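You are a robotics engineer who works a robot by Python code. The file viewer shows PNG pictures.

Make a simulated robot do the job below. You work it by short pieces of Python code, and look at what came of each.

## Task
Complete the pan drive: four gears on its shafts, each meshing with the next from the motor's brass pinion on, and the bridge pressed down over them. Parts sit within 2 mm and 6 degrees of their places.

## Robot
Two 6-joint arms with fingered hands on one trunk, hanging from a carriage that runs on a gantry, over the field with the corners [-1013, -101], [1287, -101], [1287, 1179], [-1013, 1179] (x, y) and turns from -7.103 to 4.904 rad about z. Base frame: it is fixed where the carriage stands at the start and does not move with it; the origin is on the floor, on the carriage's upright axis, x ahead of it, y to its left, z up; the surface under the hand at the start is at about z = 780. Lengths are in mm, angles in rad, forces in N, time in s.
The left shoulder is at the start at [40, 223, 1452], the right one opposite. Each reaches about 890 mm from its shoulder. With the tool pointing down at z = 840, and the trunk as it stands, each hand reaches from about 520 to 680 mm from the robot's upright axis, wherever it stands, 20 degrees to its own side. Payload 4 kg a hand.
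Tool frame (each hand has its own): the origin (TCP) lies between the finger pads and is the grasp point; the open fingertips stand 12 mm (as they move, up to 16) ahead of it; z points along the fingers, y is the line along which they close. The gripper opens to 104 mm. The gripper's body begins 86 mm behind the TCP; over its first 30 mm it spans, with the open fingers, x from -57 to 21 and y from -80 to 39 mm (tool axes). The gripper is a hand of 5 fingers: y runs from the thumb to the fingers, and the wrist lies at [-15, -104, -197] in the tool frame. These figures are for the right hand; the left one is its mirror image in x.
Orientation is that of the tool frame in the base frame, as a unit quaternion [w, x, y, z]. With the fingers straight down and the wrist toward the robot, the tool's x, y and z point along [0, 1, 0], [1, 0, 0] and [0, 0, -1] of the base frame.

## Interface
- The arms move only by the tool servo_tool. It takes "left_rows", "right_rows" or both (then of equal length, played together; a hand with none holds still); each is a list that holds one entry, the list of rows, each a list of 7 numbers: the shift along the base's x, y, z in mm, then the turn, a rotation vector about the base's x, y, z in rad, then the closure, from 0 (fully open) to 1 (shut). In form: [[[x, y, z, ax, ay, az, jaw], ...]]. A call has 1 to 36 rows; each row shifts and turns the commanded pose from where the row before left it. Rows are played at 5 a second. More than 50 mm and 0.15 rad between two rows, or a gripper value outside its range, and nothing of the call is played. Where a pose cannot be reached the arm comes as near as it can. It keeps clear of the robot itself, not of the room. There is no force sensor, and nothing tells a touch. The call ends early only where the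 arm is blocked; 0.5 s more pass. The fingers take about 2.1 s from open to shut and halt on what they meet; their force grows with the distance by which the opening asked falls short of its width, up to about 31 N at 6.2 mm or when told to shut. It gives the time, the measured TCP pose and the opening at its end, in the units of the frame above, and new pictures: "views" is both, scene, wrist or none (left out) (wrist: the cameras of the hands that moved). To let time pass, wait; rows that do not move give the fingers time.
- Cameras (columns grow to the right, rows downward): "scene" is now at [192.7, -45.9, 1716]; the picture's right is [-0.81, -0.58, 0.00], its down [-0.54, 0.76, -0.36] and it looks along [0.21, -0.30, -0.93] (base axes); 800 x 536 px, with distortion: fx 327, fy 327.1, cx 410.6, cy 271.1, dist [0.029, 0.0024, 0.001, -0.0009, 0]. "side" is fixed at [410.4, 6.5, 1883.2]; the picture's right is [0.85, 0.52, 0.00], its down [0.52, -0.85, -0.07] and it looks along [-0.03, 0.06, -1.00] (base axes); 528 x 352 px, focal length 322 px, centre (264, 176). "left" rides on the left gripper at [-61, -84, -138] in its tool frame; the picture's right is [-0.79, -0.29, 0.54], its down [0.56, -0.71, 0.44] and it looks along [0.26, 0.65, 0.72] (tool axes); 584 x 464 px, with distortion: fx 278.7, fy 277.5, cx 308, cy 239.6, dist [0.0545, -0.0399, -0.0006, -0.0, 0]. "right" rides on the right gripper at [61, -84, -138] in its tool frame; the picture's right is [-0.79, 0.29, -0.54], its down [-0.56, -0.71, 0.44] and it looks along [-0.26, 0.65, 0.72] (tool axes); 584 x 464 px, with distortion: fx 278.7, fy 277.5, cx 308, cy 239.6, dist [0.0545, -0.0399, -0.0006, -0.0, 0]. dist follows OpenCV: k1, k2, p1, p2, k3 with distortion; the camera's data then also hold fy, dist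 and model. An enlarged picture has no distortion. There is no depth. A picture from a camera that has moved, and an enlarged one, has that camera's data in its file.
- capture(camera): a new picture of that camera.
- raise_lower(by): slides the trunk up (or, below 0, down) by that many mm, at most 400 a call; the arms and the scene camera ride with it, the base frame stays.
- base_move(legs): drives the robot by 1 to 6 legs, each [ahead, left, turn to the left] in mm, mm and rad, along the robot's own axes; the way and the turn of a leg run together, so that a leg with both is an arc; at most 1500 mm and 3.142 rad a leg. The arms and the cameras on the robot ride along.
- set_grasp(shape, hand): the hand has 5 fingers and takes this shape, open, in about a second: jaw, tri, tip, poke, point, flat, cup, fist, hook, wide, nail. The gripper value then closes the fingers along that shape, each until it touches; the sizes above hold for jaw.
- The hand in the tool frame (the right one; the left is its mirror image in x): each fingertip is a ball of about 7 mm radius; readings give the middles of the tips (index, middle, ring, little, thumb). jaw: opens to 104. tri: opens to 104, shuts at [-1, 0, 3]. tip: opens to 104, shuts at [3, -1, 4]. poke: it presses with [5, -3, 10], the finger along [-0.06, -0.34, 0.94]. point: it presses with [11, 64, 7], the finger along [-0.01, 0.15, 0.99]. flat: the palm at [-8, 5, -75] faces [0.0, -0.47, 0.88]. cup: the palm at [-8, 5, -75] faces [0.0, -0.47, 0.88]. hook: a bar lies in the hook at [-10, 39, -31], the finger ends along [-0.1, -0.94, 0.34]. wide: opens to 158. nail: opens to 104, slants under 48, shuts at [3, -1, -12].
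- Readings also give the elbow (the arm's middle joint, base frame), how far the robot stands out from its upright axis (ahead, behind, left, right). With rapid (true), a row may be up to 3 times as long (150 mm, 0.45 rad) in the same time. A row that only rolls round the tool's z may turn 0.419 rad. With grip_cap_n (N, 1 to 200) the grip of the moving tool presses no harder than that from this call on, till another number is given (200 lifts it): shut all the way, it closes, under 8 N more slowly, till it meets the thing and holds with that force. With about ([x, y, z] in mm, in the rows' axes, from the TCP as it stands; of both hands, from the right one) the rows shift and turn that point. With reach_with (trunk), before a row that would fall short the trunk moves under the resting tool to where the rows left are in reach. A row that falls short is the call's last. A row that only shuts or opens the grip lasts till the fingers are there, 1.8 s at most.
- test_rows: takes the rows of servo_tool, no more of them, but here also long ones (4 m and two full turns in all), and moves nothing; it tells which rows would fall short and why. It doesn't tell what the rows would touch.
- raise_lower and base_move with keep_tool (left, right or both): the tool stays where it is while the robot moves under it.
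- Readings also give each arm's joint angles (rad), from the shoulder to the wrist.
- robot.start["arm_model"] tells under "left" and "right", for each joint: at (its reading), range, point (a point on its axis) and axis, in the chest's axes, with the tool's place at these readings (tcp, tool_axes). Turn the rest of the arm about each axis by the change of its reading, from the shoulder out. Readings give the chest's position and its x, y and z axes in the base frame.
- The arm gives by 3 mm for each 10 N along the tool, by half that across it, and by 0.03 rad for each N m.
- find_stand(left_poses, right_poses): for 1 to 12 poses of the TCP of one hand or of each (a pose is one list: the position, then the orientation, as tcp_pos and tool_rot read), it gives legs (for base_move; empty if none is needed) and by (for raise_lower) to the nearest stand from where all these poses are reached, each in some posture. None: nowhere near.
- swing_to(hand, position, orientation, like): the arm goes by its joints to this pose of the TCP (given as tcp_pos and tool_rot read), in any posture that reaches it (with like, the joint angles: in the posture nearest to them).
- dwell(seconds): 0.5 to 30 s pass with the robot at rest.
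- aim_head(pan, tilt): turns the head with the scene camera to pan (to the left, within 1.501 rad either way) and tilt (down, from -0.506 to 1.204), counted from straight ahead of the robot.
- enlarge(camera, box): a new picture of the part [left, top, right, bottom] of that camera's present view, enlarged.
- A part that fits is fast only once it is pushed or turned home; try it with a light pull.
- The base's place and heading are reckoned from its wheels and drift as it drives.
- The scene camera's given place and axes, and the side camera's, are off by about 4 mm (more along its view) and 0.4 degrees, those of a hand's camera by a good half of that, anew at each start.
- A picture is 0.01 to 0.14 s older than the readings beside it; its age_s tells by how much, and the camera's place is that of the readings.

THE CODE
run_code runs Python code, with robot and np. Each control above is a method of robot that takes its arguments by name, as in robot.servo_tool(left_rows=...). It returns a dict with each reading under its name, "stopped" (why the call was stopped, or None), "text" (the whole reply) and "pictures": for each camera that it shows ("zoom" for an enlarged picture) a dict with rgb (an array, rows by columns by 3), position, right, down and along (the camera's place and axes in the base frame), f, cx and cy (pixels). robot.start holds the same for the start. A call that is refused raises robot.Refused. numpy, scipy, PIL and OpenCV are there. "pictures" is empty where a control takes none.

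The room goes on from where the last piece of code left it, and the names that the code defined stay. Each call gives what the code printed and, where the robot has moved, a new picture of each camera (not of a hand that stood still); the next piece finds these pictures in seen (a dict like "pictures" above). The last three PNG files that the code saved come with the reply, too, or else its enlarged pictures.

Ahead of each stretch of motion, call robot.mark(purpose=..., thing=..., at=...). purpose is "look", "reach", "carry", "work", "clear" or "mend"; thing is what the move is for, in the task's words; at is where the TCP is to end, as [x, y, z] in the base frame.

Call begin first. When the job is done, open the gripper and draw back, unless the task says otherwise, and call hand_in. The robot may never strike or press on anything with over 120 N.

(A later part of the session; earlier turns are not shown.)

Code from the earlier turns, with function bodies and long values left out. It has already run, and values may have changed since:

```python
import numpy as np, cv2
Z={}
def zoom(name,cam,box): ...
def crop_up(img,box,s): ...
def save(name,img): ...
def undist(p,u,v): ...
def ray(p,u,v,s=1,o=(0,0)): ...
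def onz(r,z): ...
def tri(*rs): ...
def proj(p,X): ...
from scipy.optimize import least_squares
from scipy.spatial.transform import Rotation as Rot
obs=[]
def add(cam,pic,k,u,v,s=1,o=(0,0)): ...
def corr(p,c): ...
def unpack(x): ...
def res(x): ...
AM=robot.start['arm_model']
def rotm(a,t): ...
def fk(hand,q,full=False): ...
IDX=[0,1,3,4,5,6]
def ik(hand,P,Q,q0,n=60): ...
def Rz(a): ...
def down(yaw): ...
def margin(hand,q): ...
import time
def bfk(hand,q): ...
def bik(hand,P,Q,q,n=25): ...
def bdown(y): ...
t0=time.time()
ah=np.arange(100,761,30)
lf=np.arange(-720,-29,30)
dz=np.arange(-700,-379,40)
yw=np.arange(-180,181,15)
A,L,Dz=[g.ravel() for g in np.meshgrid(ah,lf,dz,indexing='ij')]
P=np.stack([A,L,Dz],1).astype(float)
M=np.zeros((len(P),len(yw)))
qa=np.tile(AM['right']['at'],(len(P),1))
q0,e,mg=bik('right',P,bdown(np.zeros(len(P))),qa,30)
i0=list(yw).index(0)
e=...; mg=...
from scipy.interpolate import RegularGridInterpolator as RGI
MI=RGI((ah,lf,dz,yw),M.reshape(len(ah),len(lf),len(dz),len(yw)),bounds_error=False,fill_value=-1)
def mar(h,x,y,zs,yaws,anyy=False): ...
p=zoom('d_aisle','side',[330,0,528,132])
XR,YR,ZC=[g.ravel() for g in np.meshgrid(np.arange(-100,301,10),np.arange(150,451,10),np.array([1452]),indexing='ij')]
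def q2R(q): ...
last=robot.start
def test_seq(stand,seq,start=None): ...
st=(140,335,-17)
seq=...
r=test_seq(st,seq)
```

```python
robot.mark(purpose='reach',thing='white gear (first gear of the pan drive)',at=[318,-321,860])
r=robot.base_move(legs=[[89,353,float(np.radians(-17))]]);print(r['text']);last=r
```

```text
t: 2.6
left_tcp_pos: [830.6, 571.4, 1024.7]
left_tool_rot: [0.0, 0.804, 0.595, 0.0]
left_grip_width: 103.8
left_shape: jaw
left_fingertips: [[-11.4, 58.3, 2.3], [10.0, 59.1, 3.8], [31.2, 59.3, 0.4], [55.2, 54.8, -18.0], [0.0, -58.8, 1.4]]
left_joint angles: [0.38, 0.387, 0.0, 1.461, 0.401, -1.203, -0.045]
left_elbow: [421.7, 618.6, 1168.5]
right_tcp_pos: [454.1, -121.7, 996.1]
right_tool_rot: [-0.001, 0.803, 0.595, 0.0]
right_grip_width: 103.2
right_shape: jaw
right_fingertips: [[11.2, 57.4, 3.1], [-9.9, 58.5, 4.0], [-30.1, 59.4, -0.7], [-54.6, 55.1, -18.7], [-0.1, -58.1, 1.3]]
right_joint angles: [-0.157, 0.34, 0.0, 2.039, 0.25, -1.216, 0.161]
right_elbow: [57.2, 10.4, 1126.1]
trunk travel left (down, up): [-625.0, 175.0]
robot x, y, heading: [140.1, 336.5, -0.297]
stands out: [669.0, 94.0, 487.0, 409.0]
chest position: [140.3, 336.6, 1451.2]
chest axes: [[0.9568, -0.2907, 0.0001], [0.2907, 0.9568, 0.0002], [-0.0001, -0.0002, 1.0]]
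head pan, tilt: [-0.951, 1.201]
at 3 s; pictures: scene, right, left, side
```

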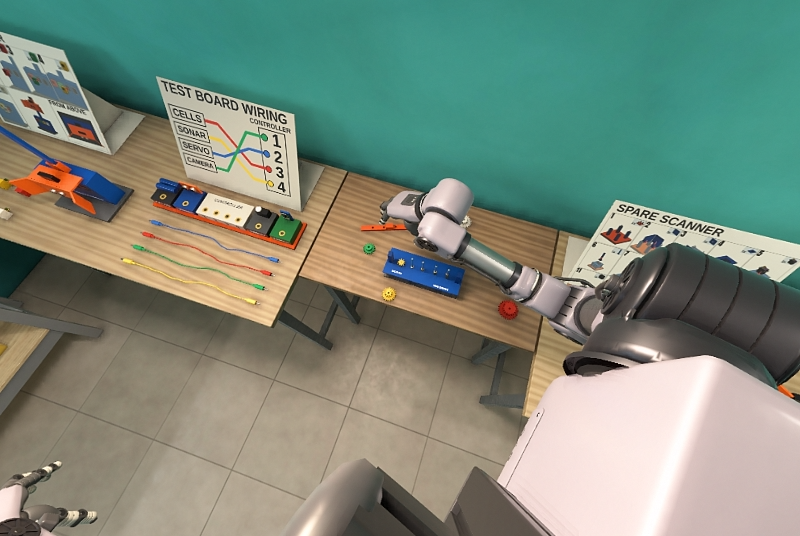

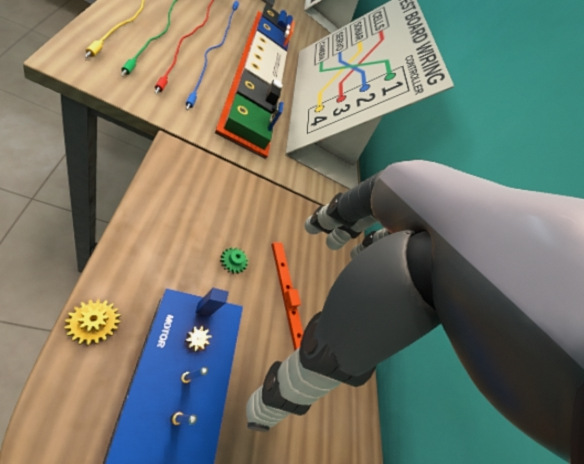

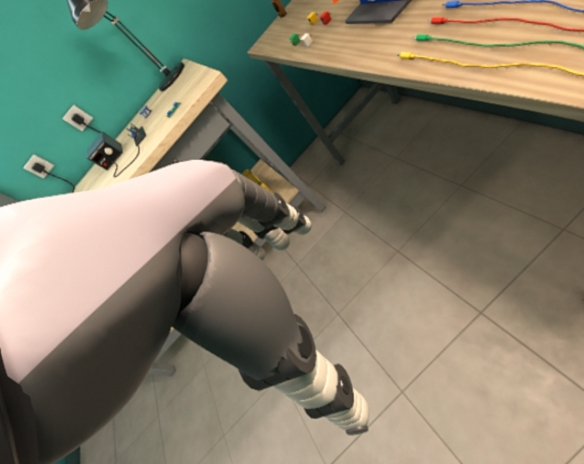

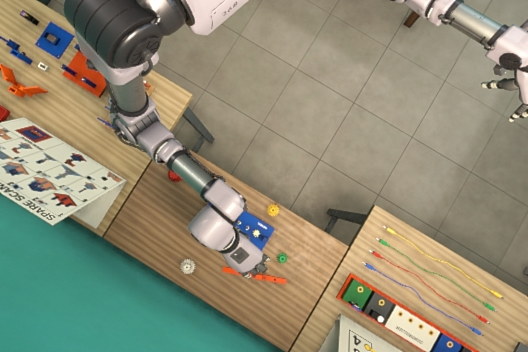

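```python
def up(p,s): return cv2.resize(p['rgb'],None,fx=s,fy=s,interpolation=cv2.INTER_CUBIC)
POSE={}
def zoom(name,cam,box):
    r=robot.enlarge(camera=cam,box=[int(round(b)) for b in box])
    Z[name]=r['pictures']['zoom']; Z[name]['cam']=cam
    Z[name]['tcp']=np.array(last['right_tcp_pos']);Z[name]['R']=q2R(last['right_tool_rot'])
    return Z[name]
p=zoom('r2_base','right',[140,275,260,435]);print({a:b for a,b in p.items() if a!='rgb'}); save('a.png',up(p,3))
p=zoom('s2_base','scene',[378,240,470,304]); save('b.png',up(p,2))
p=zoom('r2_yellow','right',[55,292,131,352]);q=zoom('r2_green','right',[197,230,273,290]); save('c.png',np.hstack([up(p,1.5),up(q,1.5)]))
print(r.keys(), seen['right'].keys())
```

```text
{'position': array([ 392. ,  -38.8, 1131.8]), 'right': array([ 0.05, -0.84,  0.54]), 'down': array([-0.84, -0.33, -0.44]), 'along': array([ 0.54, -0.43, -0.72]), 'f': 814.5, 'cx': 602.8, 'cy': -102.6, 'age_s': 0.042, 'cam': 'right', 'tcp': array([ 454.1, -121.7,  996.1]), 'R': array([[ 0.29,  0.96, -0.  ],
       [ 0.96, -0.29,  0.  ],
       [ 0.  , -0.  , -1.  ]])}
dict_keys(['stopped', 'text', 't', 'left_tcp_pos', 'left_tool_rot', 'left_grip_width', 'left_shape', 'left_fingertips', 'left_joint angles', 'left_elbow', 'right_tcp_pos', 'right_tool_rot', 'right_grip_width', 'right_shape', 'right_fingertips', 'right_joint angles', 'right_elbow', 'trunk travel left (down, up)', 'robot x, y, heading', 'stands out', 'chest position', 'chest axes', 'head pan, tilt', 'pictures']) dict_keys(['position', 'right', 'down', 'along', 'f', 'cx', 'cy', 'fy', 'dist', 'model', 'age_s', 'rgb'])
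at 3 s; pictures: a.png, b.png, c.png
```

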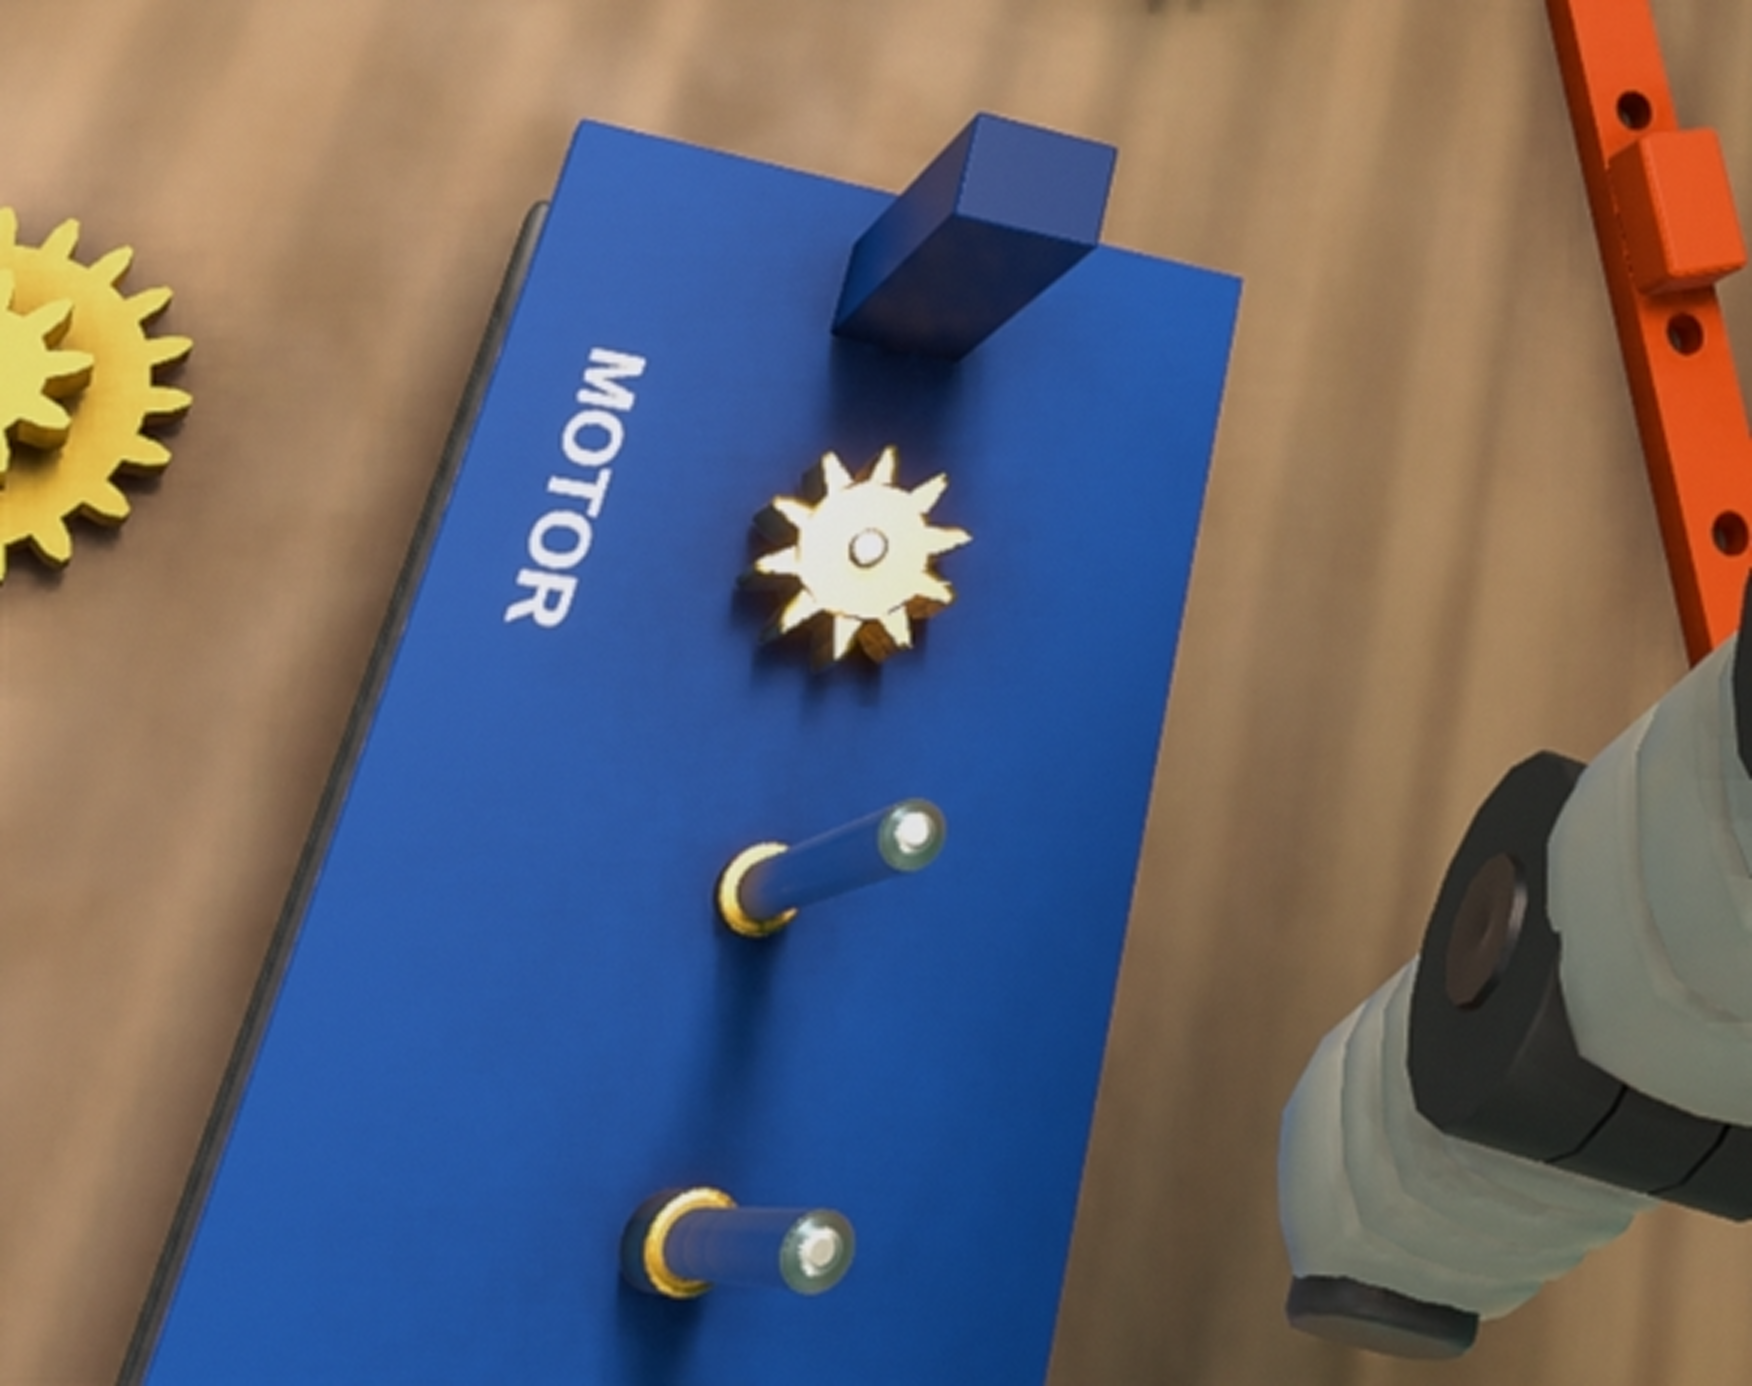

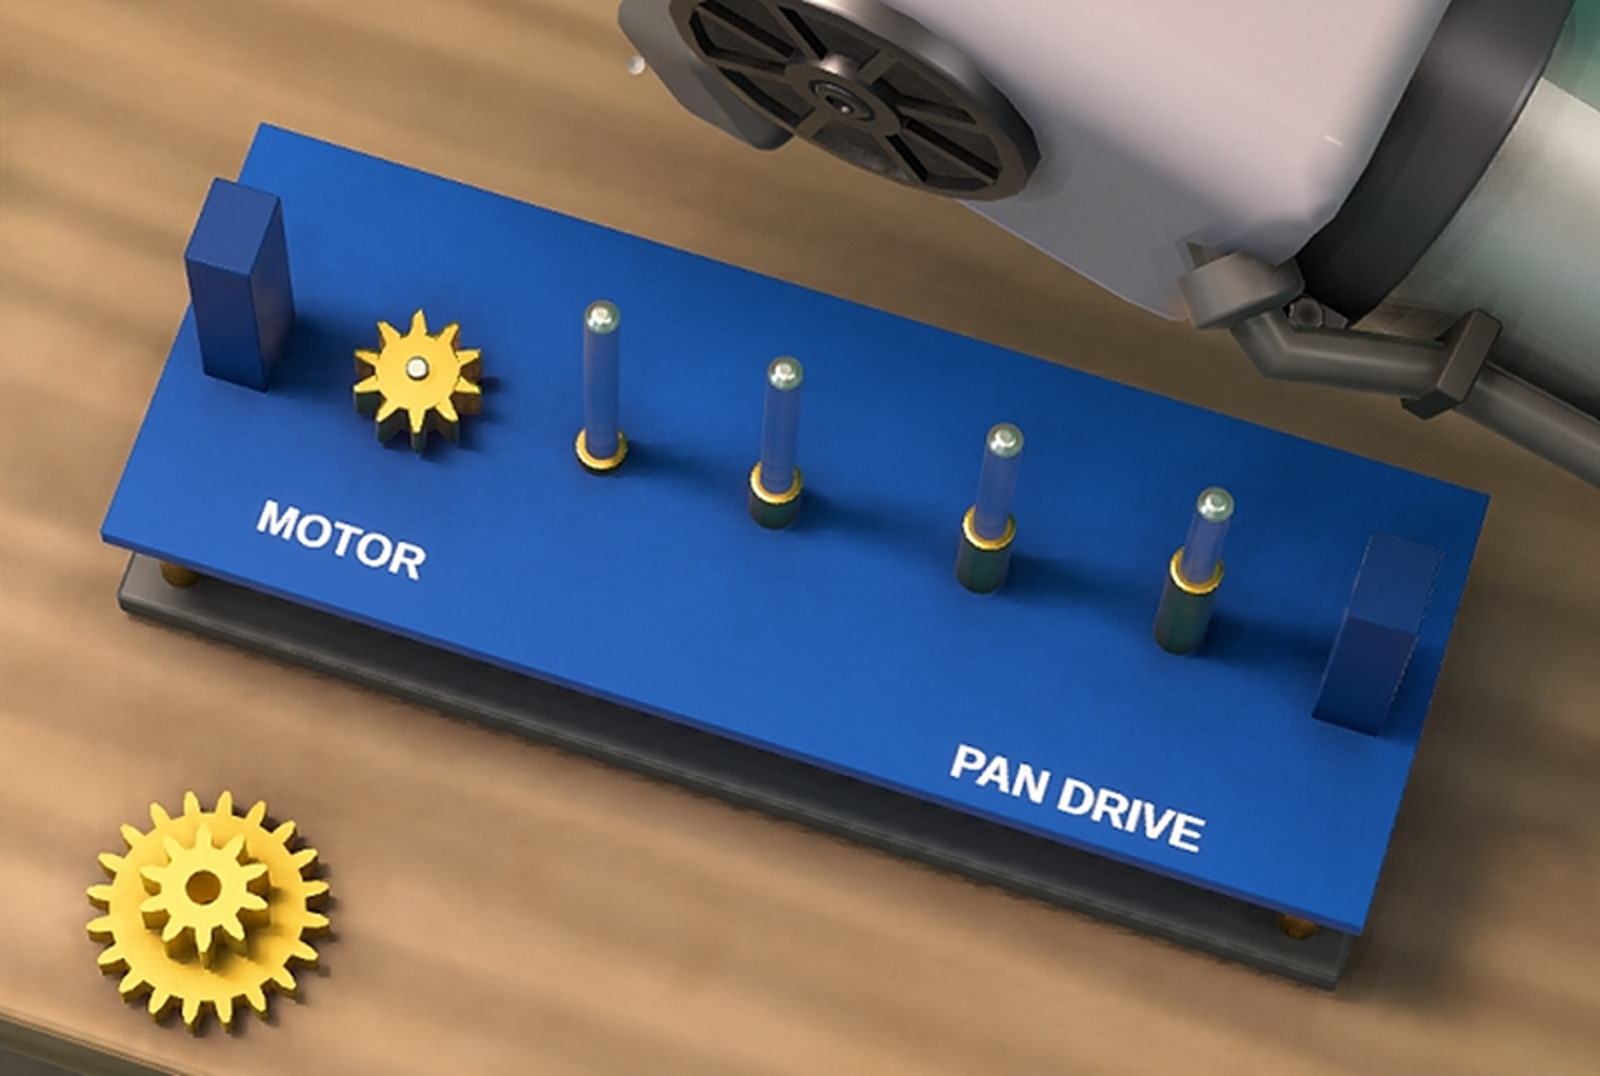

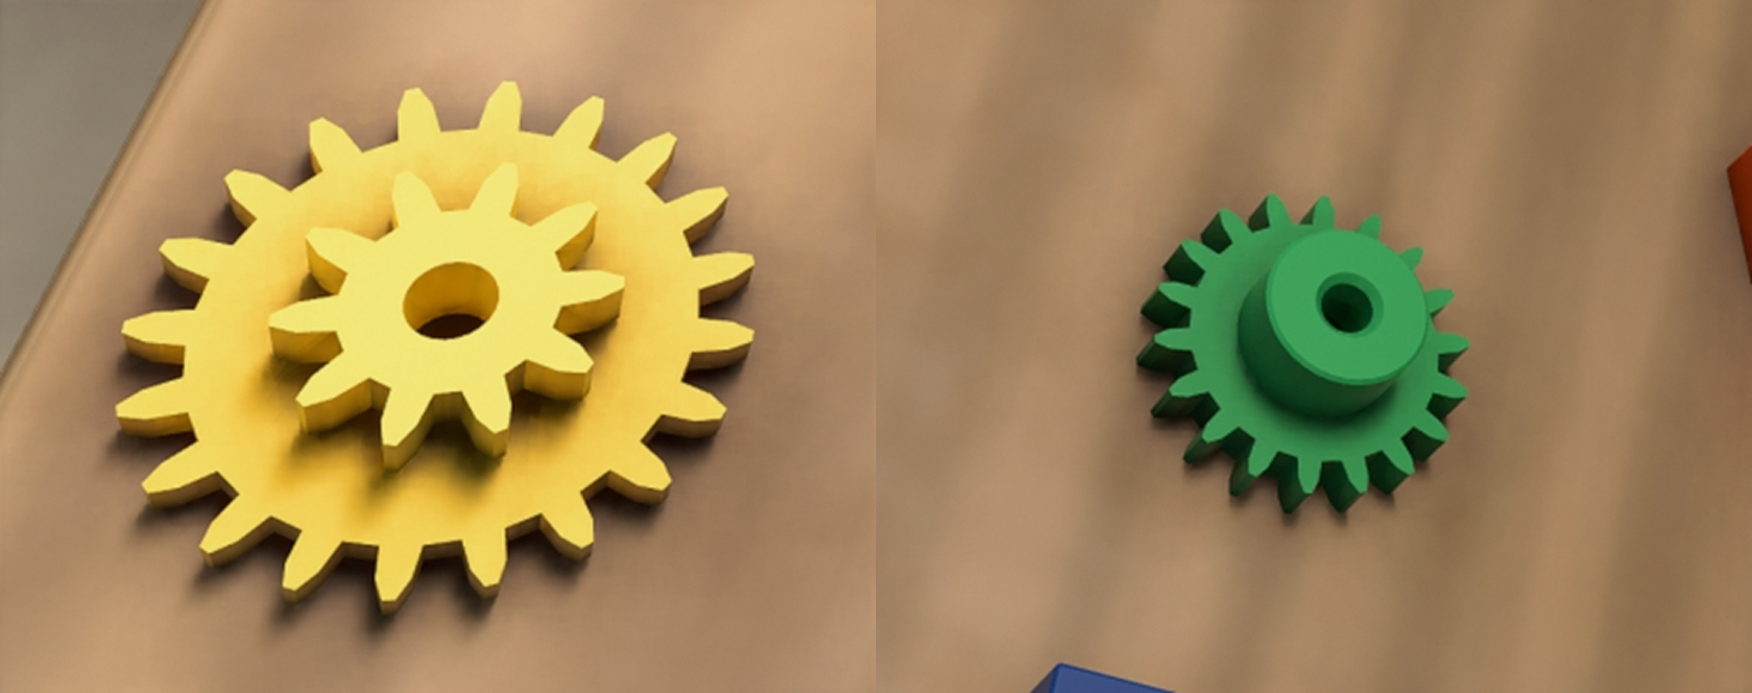

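```python
for k,uv in {'B':(584,119),'A':(1243,279),'p1b':(981,112),'p1a':(1117,149),'p1d':(1096,245),'p1c':(956,213),'pin':(868,546),'t1':(911,831),'t2':(818,1250),'c1':(762,889),'c2':(694,1243),'h3':(1633,109),'h2':(1685,333),'h1':(1731,532)}.items(): add('right2','r2_base',k,*uv,3)
add('right2','r2_yellow','yellow',451,300,1.5)
for k,uv in {'A':(262,122),'B':(103,533),'C':(1364,925),'D':(1490,496),'p1a':(217,178),'p1b':(185,256),'p1c':(250,274),'p1d':(281,196),'p2d':(1377,532),'p2a':(1443,549),'p2b':(1417,632),'p2c':(1350,613),'pin':(417,368),'t1':(602,314),'t2':(785,370),'t3':(1004,438),'t4':(1215,502),'c1':(601,449),'c2':(776,483),'c3':(988,527),'c4':(1196,571),'yellow':(203,886)}.items(): add('scene2','s2_base',k,*uv,2)
for k,uv in {'p2d':(1154,699),'p2c':(1108,761),'p2b':(1153,795),'p2a':(1198,733)}.items(): add('scene','s_base',k,*uv,2)
add('right2','r2_green','green',1349-876,304,1.5)
def camR(p): return np.stack([p['right'],p['down'],p['along']],1)
def mount(p,c,dr=None,nz=None):
    # c: mount correction in camera axes (3 shift,3 rot); dr: planar drift; nz: reading noise
    q=dict(p);R=camR(p);pos=p['position']+R@c[:3];R=R@Rot.from_rotvec(c[3:]).as_matrix()
    if nz is not None: pos=pos+nz[:3];R=Rot.from_rotvec(nz[3:]).as_matrix()@R
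    if dr is not None: pos=Rz(dr[2])@pos+[dr[0],dr[1],0];R=Rz(dr[2])@R
    q['position']=pos;q['right'],q['down'],q['along']=R.T
    return q
def BA(obs,groups,verbose=True):
    names=sorted(set(o[2] for o in obs));views=sorted(set(o[0] for o in obs))
    kind=lambda v:'scene' if v.startswith('scene') else 'side' if v.startswith('side') else 'right'
    X0={k:tri(*[ray(Z[o[1]],o[3],o[4]) for o in obs if o[2]==k])[0] for k in names}
    nv=len(views)
    def un(x): return dict(zip(['scene','side','right'],x[:18].reshape(3,6))),x[18:21],dict(zip(views,x[21:21+6*nv].reshape(nv,6))),dict(zip(names,x[21+6*nv:].reshape(-1,3)))
    pics={}
    for o in obs: pics.setdefault((o[0],o[1]),[]).append(o)
    def res(x):
        Cm,dr,Nz,X=un(x);r=[]
        for (v,pic),oo in pics.items():
            q=mount(Z[pic],Cm[kind(v)],dr if v in('scene','side','right') else None,Nz[v])
            r.append(((proj(q,[X[o[2]] for o in oo])-[o[3:5] for o in oo])/0.5).ravel())
        for c in Cm:
            s=0.6 if c=='right' else 1
            r+=[Cm[c][:3]/(np.array([2.5,2.5,5])*s),Cm[c][3:]/(0.005*s)]
        r.append(dr/[5,5,.005])
        for v in views: r+=[Nz[v][:3]/0.6,Nz[v][3:]/0.001]
        for grp in groups:
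            zz=np.array([X[k][2] for k in grp if k in X]);r.append((zz-zz.mean())/0.15)
        return np.concatenate(r)
    x0=np.concatenate([np.zeros(21+6*nv)]+[X0[k] for k in names])
    xs=np.r_[np.tile([1,1,1,.001,.001,.001],3),1,1,.001,np.tile([1,1,1,.001,.001,.001],nv),np.ones(3*len(names))]
    sol=least_squares(res,x0,x_scale=xs,loss='soft_l1',f_scale=2);Cm,dr,Nz,X=un(sol.x)
    if verbose:
        print('rms',np.sqrt(np.mean(sol.fun**2)),'drift',dr[:2],np.degrees(dr[2]))
        for c in Cm: print(c,Cm[c][:3],np.degrees(Cm[c][3:]))
        for v in views: print(' ',v,Nz[v][:3],np.degrees(Nz[v][3:]))
        print({k:X[k].round(1).tolist() for k in names})
    return Cm,dr,Nz,X
groups=(['A','B','C','D'],['p1a','p1b','p1c','p1d','p2a','p2b','p2c','p2d'],['t1','t2','t3','t4'],['h1','h2','h3','h4','ea','eb','ec','ed'],['white','yellow','red'])
Cm,dr,Nz,X=BA(obs,groups)
for a,b in [('pin','t1'),('t1','t2'),('t2','t3'),('t3','t4'),('h1','h2'),('h2','h3'),('h3','h4'),('ea','ec'),('ea','eb'),('A','B'),('A','D')]: print(a,b,np.linalg.norm((X[a]-X[b])[:2]).round(2))
for p,rr in((robot.start['pictures']['right'],robot.start),(seen['right'],last),(last['pictures']['scene'],last)):
    R=q2R(rr['right_tool_rot']);print(R.T@(p['position']-rr['right_tcp_pos']),(R.T@camR(p)).T.round(4).tolist())
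```

```text
rms 0.6366324802986172 drift [1.49 2.22] 0.06672333934502667
scene [-1.51  2.31 -3.81] [-0.05 -0.03  0.07]
side [0.73 0.95 2.71] [-0.02  0.15  0.05]
right [ 0.75  0.59 -0.49] [ 0.12 -0.05 -0.02]
  right [-0.09  0.06 -0.5 ] [-0.02  0.04  0.01]
  right2 [-0.01 -0.21  0.54] [ 0.01 -0.05 -0.  ]
  scene [ 0.05 -0.01 -0.06] [ 0.01  0.02 -0.01]
  scene2 [-0.01  0.17  0.07] [-0.01 -0.02  0.  ]
  side [ 0.06 -0.02 -0.04] [ 0.   -0.01 -0.  ]
{'A': [499.4, -142.5, 825.9], 'B': [499.3, -59.6, 825.8], 'C': [271.7, -60.2, 825.8], 'D': [272.0, -142.6, 825.8], 'c1': [421.6, -101.1, 828.4], 'c2': [389.7, -100.9, 838.3], 'c3': [352.2, -100.7, 847.9], 'c4': [316.7, -100.8, 856.4], 'ea': [626.2, -197.6, 791.9], 'eb': [620.8, -183.0, 791.9], 'ec': [426.1, -271.8, 791.9], 'ed': [420.4, -257.2, 791.9], 'green': [573.2, -131.1, 802.3], 'h1': [490.2, -239.7, 791.9], 'h2': [519.9, -228.7, 791.9], 'h3': [555.3, -215.7, 791.9], 'h4': [588.7, -203.2, 791.9], 'p1a': [492.5, -108.7, 876.5], 'p1b': [492.5, -93.4, 876.6], 'p1c': [481.1, -93.6, 876.6], 'p1d': [481.3, -108.8, 876.5], 'p2a': [279.1, -109.2, 876.6], 'p2b': [279.3, -94.1, 876.6], 'p2c': [290.5, -94.0, 876.5], 'p2d': [290.1, -109.0, 876.5], 'pin': [455.2, -100.9, 839.5], 'red': [119.1, -77.4, 803.3], 't1': [421.5, -100.8, 887.3], 't2': [389.9, -100.9, 887.3], 't3': [352.4, -100.9, 887.3], 't4': [316.6, -101.0, 887.3], 'white': [319.3, -318.0, 803.2], 'yellow': [464.3, -10.8, 803.2]}
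pin t1 33.65
t1 t2 31.65
t2 t3 37.53
t3 t4 35.74
h1 h2 31.7
h2 h3 37.75
h3 h4 35.67
ea ec 213.47
ea eb 15.54
A B 82.82
A D 227.36
[  59.68  -83.98 -138.1 ] [[-0.7884, 0.2899, -0.5426], [-0.5593, -0.7048, 0.4362], [-0.256, 0.6475, 0.7179]]
[  61.39  -83.76 -135.49] [[-0.7877, 0.2892, -0.5441], [-0.5598, -0.705, 0.4356], [-0.2577, 0.6476, 0.7171]]
[ 301.9  -242.97 -719.15] [[-0.5806, -0.8141, 0.0008], [0.7585, -0.5405, 0.364], [-0.2959, 0.2119, 0.9314]]
at 3 s; pictures: none, as the robot has not moved
```

```python
from scipy.ndimage import map_coordinates,gaussian_filter
MOD=1.98
def tooth_outline(N,ph,z,m=None,prof=None,step=0.8):
    m=m or MOD;rp=m*N/2
    prof=prof if prof is not None else PROF
    # prof: (dr,halfwidth) from root to tip
    pts=[];tan=[]
    half=[(rp+d,w) for d,w in prof]
    poly=[(r,-w) for r,w in half]+[(r,w) for r,w in half[::-1]]
    a=2*np.pi/N;r0,w0=poly[0]
    poly.append((r0*np.cos(a)-w0*np.sin(a),r0*np.sin(a)+w0*np.cos(a)))
    ns=[2]*(len(prof)-1)+[1]+[2]*(len(prof)-1)+[2]
    for i in range(len(poly)-1):
        p,q=np.array(poly[i]),np.array(poly[i+1])
        for t in ([0.5] if ns[i]==1 else [0.3,0.7]): pts.append(p+(q-p)*t);tan.append((q-p)/np.linalg.norm(q-p))
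    pts=np.array(pts)@[1,1j];tan=np.array(tan)@[1,1j]
    e=np.exp(1j*(ph+a*np.arange(N)))[:,None]
    P=(e*pts).ravel();T=(e*tan).ravel()
    return np.c_[P.real,P.imag,np.full(len(P),z)],np.c_[T.real,T.imag,np.zeros(len(P))]
PROF=[(-2.5,1.35),(0,1.2),(2.0,0.45)]
def circ(r,z,n=32,c=(0,0)):
    a=np.arange(n)*2*np.pi/n
    return np.c_[c[0]+r*np.cos(a),c[1]+r*np.sin(a),np.full(n,z)],np.c_[-np.sin(a),np.cos(a),0*a]
def seg(a,b,n=12):
    a=np.array(a,float);b=np.array(b,float);t=np.linspace(.06,.94,n)[:,None]
    return a+(b-a)*t,np.tile((b-a)/np.linalg.norm(b-a),(n,1))
def cat(*ms): return np.vstack([m[0] for m in ms]),np.vstack([m[1] for m in ms])
def pimg(p):
    if '_g' not in p: p['_g']=gaussian_filter(p['rgb'].astype(float),(0.8,0.8,0))
    return p['_g']
def pj(p,X): return proj(p,X)-(0.0 if 'dist' in p else 0.5)
def find_edges(p,P,T,rad):
    u=pj(p,P);t=pj(p,P+0.05*T)-u;t/=np.linalg.norm(t,axis=1)[:,None];n=np.c_[-t[:,1],t[:,0]]
    s=np.arange(-rad-1,rad+1.01,0.5);im=pimg(p)
    xy=u[:,None]+s[None,:,None]*n[:,None]
    v=np.stack([map_coordinates(im[:,:,c],[xy[:,:,1],xy[:,:,0]],order=1,mode='nearest') for c in range(3)],2)
    g=np.linalg.norm(v[:,2:]-v[:,:-2],axis=2);ss=s[1:-1]
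    ismax=np.zeros_like(g,bool);ismax[:,1:-1]=(g[:,1:-1]>=g[:,2:])&(g[:,1:-1]>=g[:,:-2])
    sc=np.where(ismax,np.sqrt(g)*np.exp(-0.5*(ss/(rad*0.8))**2),0)
    i=np.clip(sc.argmax(1),1,len(ss)-2);k=np.arange(len(u))
    a,b,c=g[k,i-1],g[k,i],g[k,i+1];d=ss[i]+0.5*np.clip(0.5*(a-c)/(a-2*b+c-1e-9),-1,1)
    H,W=im.shape[:2]
    ok=(sc.max(1)>0)&(b>4)&(u[:,0]>rad)&(u[:,0]<W-rad)&(u[:,1]>rad)&(u[:,1]<H-rad)
    return u+d[:,None]*n,n,ok
def efit(model,x0,views,rads=(8,5,3,2,2),prior=None,mask=None,xs=None):
    # model(x,i)->(P,T) in base frame for view i
    x=np.array(x0,float)
    for rad in rads:
        E=[]
        for i,p in enumerate(views):
            P,T=model(x,i);e,n,ok=find_edges(p,P,T,rad)
            if mask is not None: ok&=mask(p,P,i)
            E.append((e,n,ok))
        def res(x):
            r=[((pj(p,model(x,i)[0])-E[i][0])*E[i][1]).sum(1)[E[i][2]] for i,p in enumerate(views)]
            if prior is not None: r.append(prior(x))
            return np.concatenate(r)
        s=least_squares(res,x,loss='cauchy',f_scale=max(0.5,rad/4),x_scale=xs if xs is not None else 'jac');x=s.x
    f=np.abs(s.fun);return x,(round(float(np.median(f)),2),int((f<1).sum()),len(f))
def overlay(p,P,s=2,col=(255,0,255),img=None):
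    im=up(p,s) if img is None else img
    for u,v in (pj(p,P)+.5)*s-.5:
        if abs(u)<1e4 and abs(v)<1e4: cv2.circle(im,(int(round(u*8)),int(round(v*8))),10,col,-1,cv2.LINE_AA,3)
    return im
def cor(name,view=None):
    p=Z[name];k=p.get('cam') or {'s':'scene','d':'side','r':'right'}[name[0]]
    old=name[1]=='_'
    pimg(p)
    return mount(p,Cm[k],dr if old else None,Nz.get(view))
def phase_scan(p,c,N,z):
    # best tooth phase by colour difference between teeth and gaps
    r=MOD*N/2;a=np.arange(N*24)*2*np.pi/(N*24);best=0
    u=pj(p,np.c_[c[0]+r*np.cos(a),c[1]+r*np.sin(a),np.full(len(a),z)])
    v=map_coordinates(pimg(p).sum(2),[u[:,1],u[:,0]],order=1)
    return np.angle((v*np.exp(1j*N*a)).sum())/N
G={'white':(24,12),'yellow':(20,10),'red':(28,18),'green':(18,0)}
out=[]
for k,vs in (('yellow',[('s_yellow','scene'),('r2_yellow','right2'),('d_yellow','side'),('s2_base','scene2')]),('white',[('s_white','scene'),('d_white','side'),('r_white','right')]),('red',[('s_red','scene'),('d_red','side')])):
    V=[cor(*v) for v in vs];N1,N2=G[k];c=X[k]
    ph1=phase_scan(V[0],c,N1,c[2]-10);ph2=phase_scan(V[0],c,N2,c[2])
    def model(x,i):
        prof=[(x[7],x[8]),(0,x[9]),(x[10],x[11])]
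        P,T=cat(tooth_outline(N1,x[3],-x[5],x[6],prof),tooth_outline(N2,x[4],0,x[6],prof),circ(x[12],0))
        return P+x[:3],T
    x,q=efit(model,[*c,ph1,ph2,10,MOD,-2.5,1.35,1.2,2,.45,3.3],V,rads=(5,4,3,2,2))
    print(k,x[:3],np.degrees(x[3:5]),x[5:].round(3).tolist(),q,'rel',np.degrees(x[4]-x[3]))
    out.append(overlay(V[0],model(x,0)[0],2)[200:880,460:1140])
    if k=='yellow': save('b.png',overlay(V[1],model(x,0)[0],2))
    G[k+'_x']=x
save('a.png',np.hstack(out))
```

```text
yellow [464.33 -10.78 802.86] [-7.3  1.7] [10.96, 1.979, -2.568, 1.456, 1.203, 1.673, 0.448, 3.114] (0.28, 1433, 1448) rel 9.004212428864461
white [ 319.19 -317.91  803.67] [ 3.66 11.05] [10.928, 1.981, -2.583, 1.486, 1.207, 1.641, 0.477, 3.075] (0.34, 972, 1077) rel 7.389696429934089
red [119.18 -77.44 804.05] [-2.32  5.55] [10.728, 1.982, -2.54, 1.463, 1.225, 1.678, 0.458, 3.104] (0.14, 1074, 1076) rel 7.862383992849132
at 3 s; pictures: b.png
```

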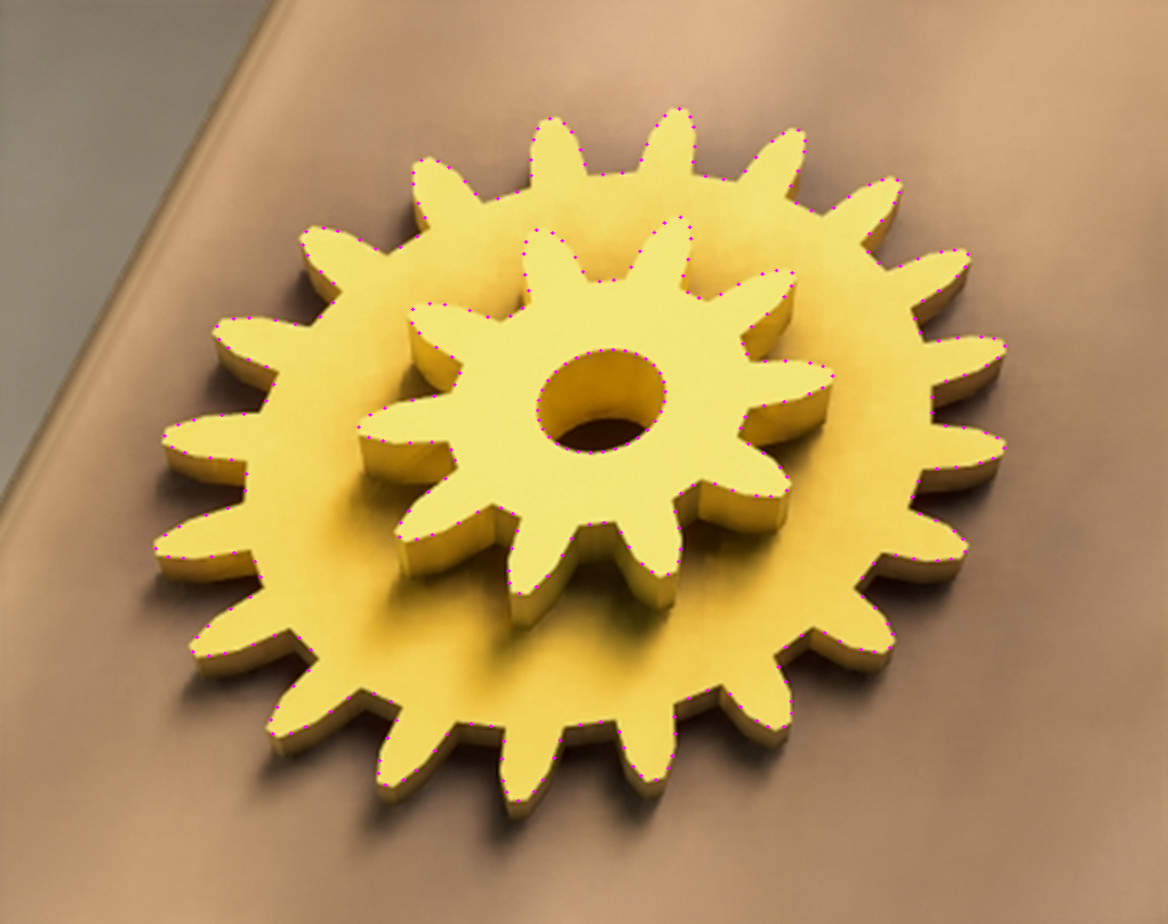

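```python
PROF=[(-2.55,1.46),(0,1.21),(1.67,0.46)];HP=10.9
Pc=np.array([454.4,-121.5,994.8]);Rc=down(np.radians(-16.95));Jc=0.0
LOG=[]
def jaw(w): return float(np.clip(1-w/104,0,1))
def plan(way,vmax=40,wmax=0.13,n=None,ease=True):
    # way: list of (P,R,jaw); smooth path through them
    Ps=[Pc]+[np.array(w[0],float) for w in way];Rs=[Rc]+[w[1] for w in way];Js=[Jc]+[w[2] for w in way]
    c=[max(np.linalg.norm(Ps[i+1]-Ps[i])/vmax,np.linalg.norm(Rot.from_matrix(Rs[i+1]@Rs[i].T).as_rotvec())/wmax,abs(Js[i+1]-Js[i])/0.11,1e-6) for i in range(len(way))]
    S=np.r_[0,np.cumsum(c)];T=S[-1]
    if n is None: n=int(np.ceil(T+(2 if ease and T>1.5 else 0)))
    w=np.ones(n)
    if ease and n>=4: w[0]=.4;w[-1]=.3;w[1]=.8;w[-2]=.65
    s=np.cumsum(w)/w.sum()*T;out=[]
    for t in s:
        i=min(np.searchsorted(S,t-1e-9)-1,len(way)-1);i=max(i,0);f=(t-S[i])/c[i]
        out.append((Ps[i]+(Ps[i+1]-Ps[i])*f,Rot.from_rotvec(f*Rot.from_matrix(Rs[i+1]@Rs[i].T).as_rotvec()).as_matrix()@Rs[i],Js[i]+(Js[i+1]-Js[i])*f))
    return out
def torows(poses):
    P,R=Pc,Rc;rows=[]
    for p,r,j in poses:
        rows.append([*map(float,p-P),*map(float,Rot.from_matrix(r@R.T).as_rotvec()),float(np.clip(j,0,1))]);P,R=p,r
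    return rows
def play(poses,test=True,**kw):
    global Pc,Rc,Jc,last
    rows=torows(poses)
    if test:
        t=robot.test_rows(right_rows=[rows])['text']
        if not t.startswith('every row is in reach'): print('TEST:',t);return None
    r=robot.servo_tool(right_rows=[rows],views='wrist',**kw);last=r
    Pc,Rc,Jc=np.array(poses[-1][0],float),poses[-1][1],poses[-1][2]
    Rm=q2R(r['right_tool_rot']);cp=r['pictures']['right']
    LOG.append((Pc.copy(),Rc.copy(),np.array(r['right_tcp_pos']),Rm,cp['position'],camR(cp)))
    print('t',r['t'],'stopped',r['stopped'],'cmd',Pc,'tcp-cmd',np.array(r['right_tcp_pos'])-Pc,'cam-based',cp['position']-Rc@[61,-84,-138]-Pc,'rot err deg',np.degrees(Rot.from_matrix(Rm@Rc.T).as_rotvec()),'width',r['right_grip_width'])
    print(' tips',r['right_fingertips'],'q',r['right_joint angles'])
    return r
robot.mark(purpose='reach',thing='white gear',at=[320,-317,800])
r=play(plan([([320,-317,850],down(np.radians(-91.4)),jaw(42))]))
```

```text
t 5.4 stopped None cmd [ 320. -317.  850.] tcp-cmd [-0.1  0.1 -0.2] cam-based [-0.83 -0.58  0.4 ] rot err deg [ 0.35  0.11 -0.09] width 41.0
 tips [[7.5, 26.4, 4.0], [-10.2, 27.3, 4.5], [-28.0, 28.9, 0.3], [-49.2, 29.0, -12.1], [-0.2, -27.5, 2.9]] q [-0.108, 0.463, 0.0, 1.292, -0.195, -1.051, 1.471]
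at 5 s; pictures: scene, right, side
```

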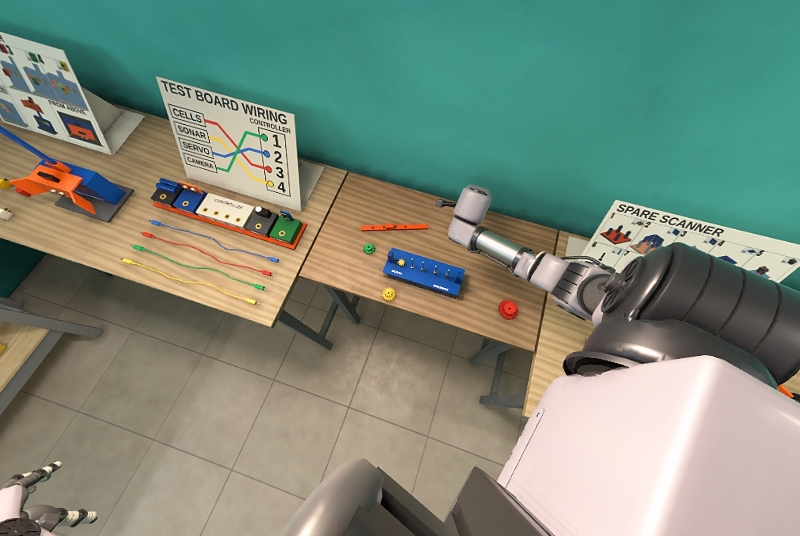

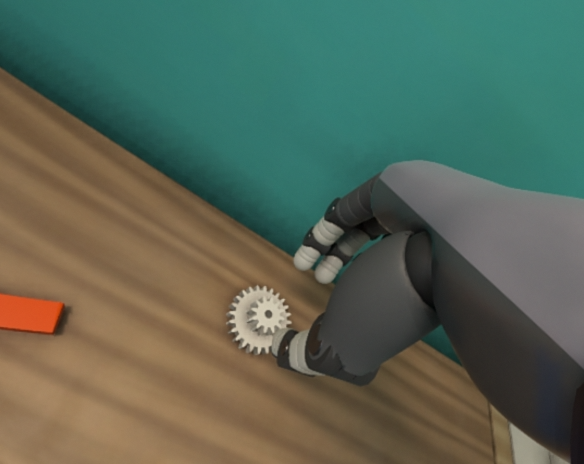

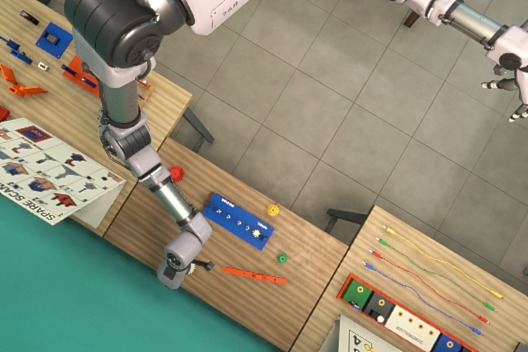

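```python
p=zoom('r3_white','right',[215,240,365,380]);q=cor('r3_white')
def gear_pts(k,ph=0,m=None):
    # origin at centre of the gear's top face
    N1,N2=G[k]
    if N2: return cat(tooth_outline(N1,ph,-HP,m),tooth_outline(N2,ph+REL[k],0,m),circ(3.1,0,24))
    return cat(tooth_outline(N1,ph,-HG,m),circ(RH,0,48),circ(4.05,0,24))
REL={k:G[k+'_x'][4]-G[k+'_x'][3] for k in ('white','yellow','red')};HG=10.9;RH=9.3
def fit_gear(k,views,c,ph,tilt=(0,0),free_tilt=True,rads=(8,5,3,2,2),mask=None,tsig=None):
    P0,T0=gear_pts(k)
    def model(x,i):
        R=Rot.from_rotvec([x[4],x[5],0]).as_matrix()@Rz(x[3]);return P0@R.T+x[:3],T0@R.T
    pr=(lambda x:x[4:6]/(tsig or (0.2 if free_tilt else 1e-5)))
    x,q=efit(model,[*c,ph,*tilt],views,rads,prior=pr,mask=mask,xs=[1,1,1,.03,.03,.03])
    return x,q,model(x,0)[0]
x,qq,P=fit_gear('white',[q],X['white'],G['white_x'][3],rads=(10,8,5,3,2,2));print(x[:3],np.degrees(x[3:]),qq)
im=overlay(q,P,2.5)
Rm=q2R(last['right_tool_rot'])
tips=np.array(last['right_fingertips'])@Rm.T+Pc
for t in tips:
    u=(pj(q,t)[0]+.5)*2.5;d=(t-q['position'])@q['along'];cv2.circle(im,(int(u[0]),int(u[1])),int(7/d*q['f']*2.5),(255,255,0),1,cv2.LINE_AA)
save('a.png',im)
```

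```text
[ 319.12 -317.88  802.63] [ 3.62 -0.01 -0.01] (0.1, 392, 399)
at 5 s; pictures: a.png
```

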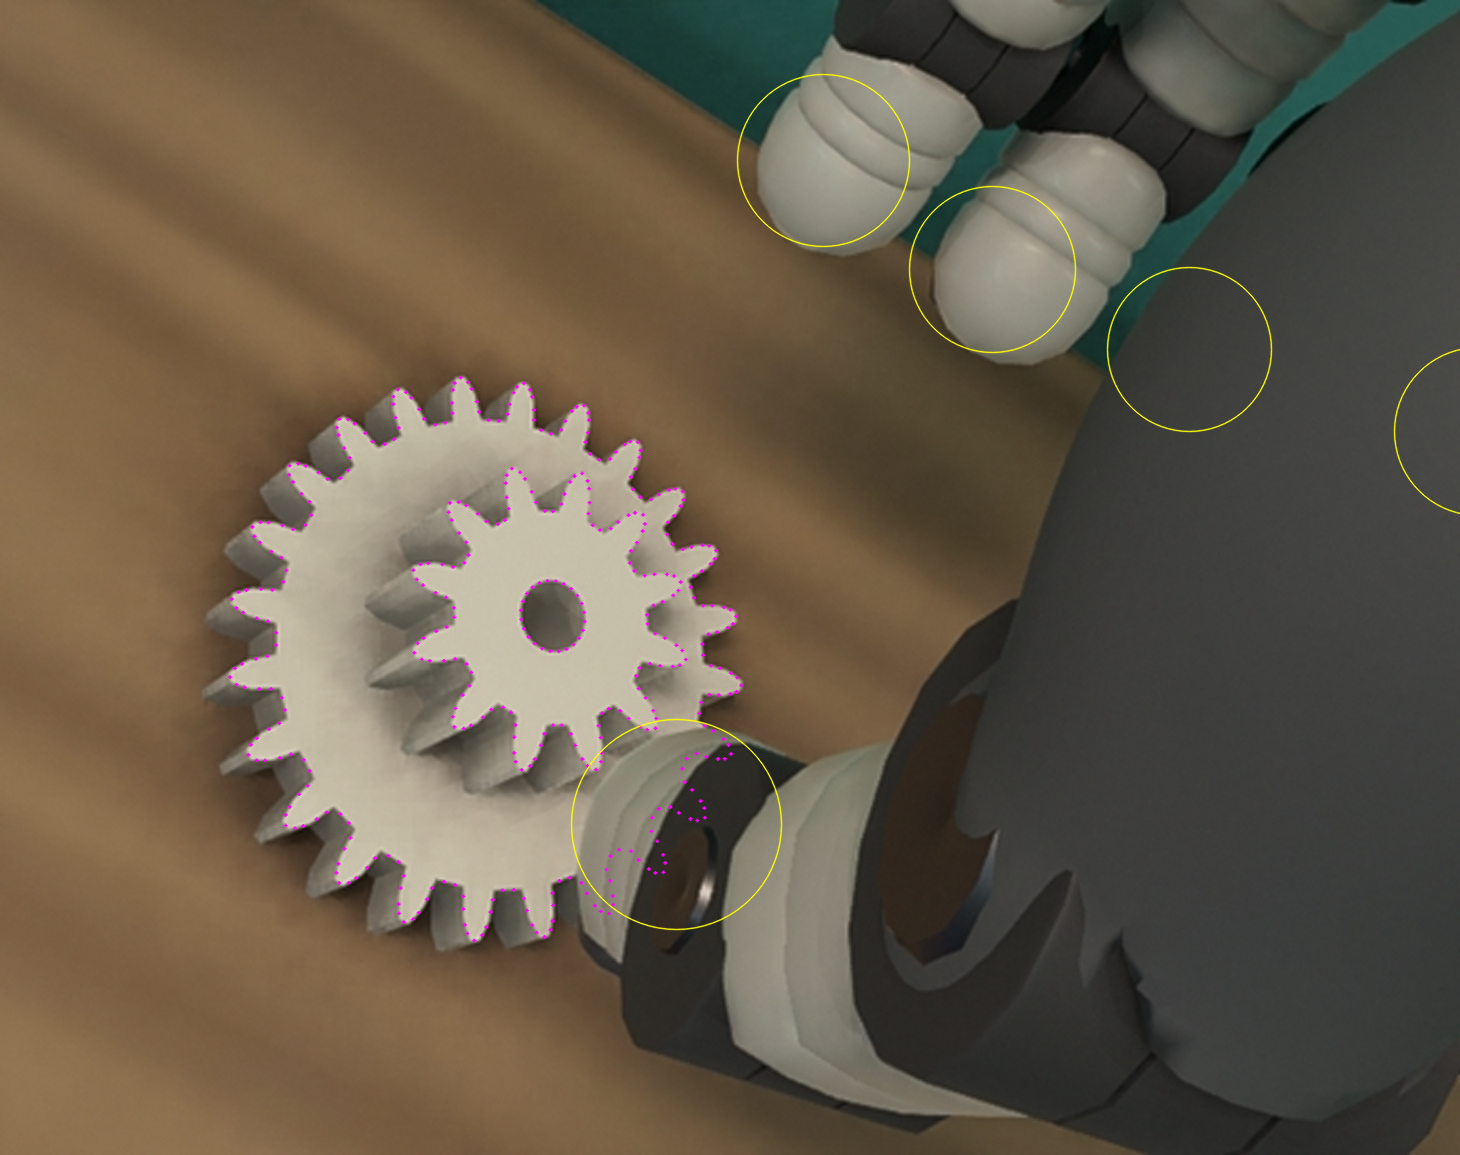

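```python
TILT=rotm([1,0,0],np.radians(-2))
def hand(yawdeg): return down(np.radians(yawdeg))@TILT
Rw=hand(-91.4)
poses=plan([([320.5,-317,803.5],Rw,jaw(35))],vmax=14)
poses+=[(poses[-1][0],Rw,jaw(35)),(poses[-1][0],Rw,jaw(18))]
r=play(poses,grip_cap_n=10)
p=zoom('r4_white','right',[230,230,380,370]);q=cor('r4_white')
x,qq,P=fit_gear('white',[q],x[:3],x[3],rads=(12,10,8,5,3,2,2));print(x[:3],np.degrees(x[3:]),qq)
save('a.png',overlay(q,P,2.5))
```

```text
t 8.4 stopped None cmd [ 320.5 -317.   803.5] tcp-cmd [-0.4  0.   0.8] cam-based [0.35 0.15 0.92] rot err deg [-0.06 -0.02  0.03] width 19.5
 tips [[7.3, 16.2, 3.7], [-9.9, 15.2, 4.3], [-27.2, 10.6, -0.5], [-46.3, 12.0, -11.7], [0.0, -15.9, 1.7]] q [-0.033, 0.391, 0.0, 1.049, -0.353, -0.876, 1.553]
[ 324.98 -311.04  813.63] [ 5.75 -1.19 -0.68] (0.69, 72, 127)
at 8 s; pictures: scene, right, side, a.png
```

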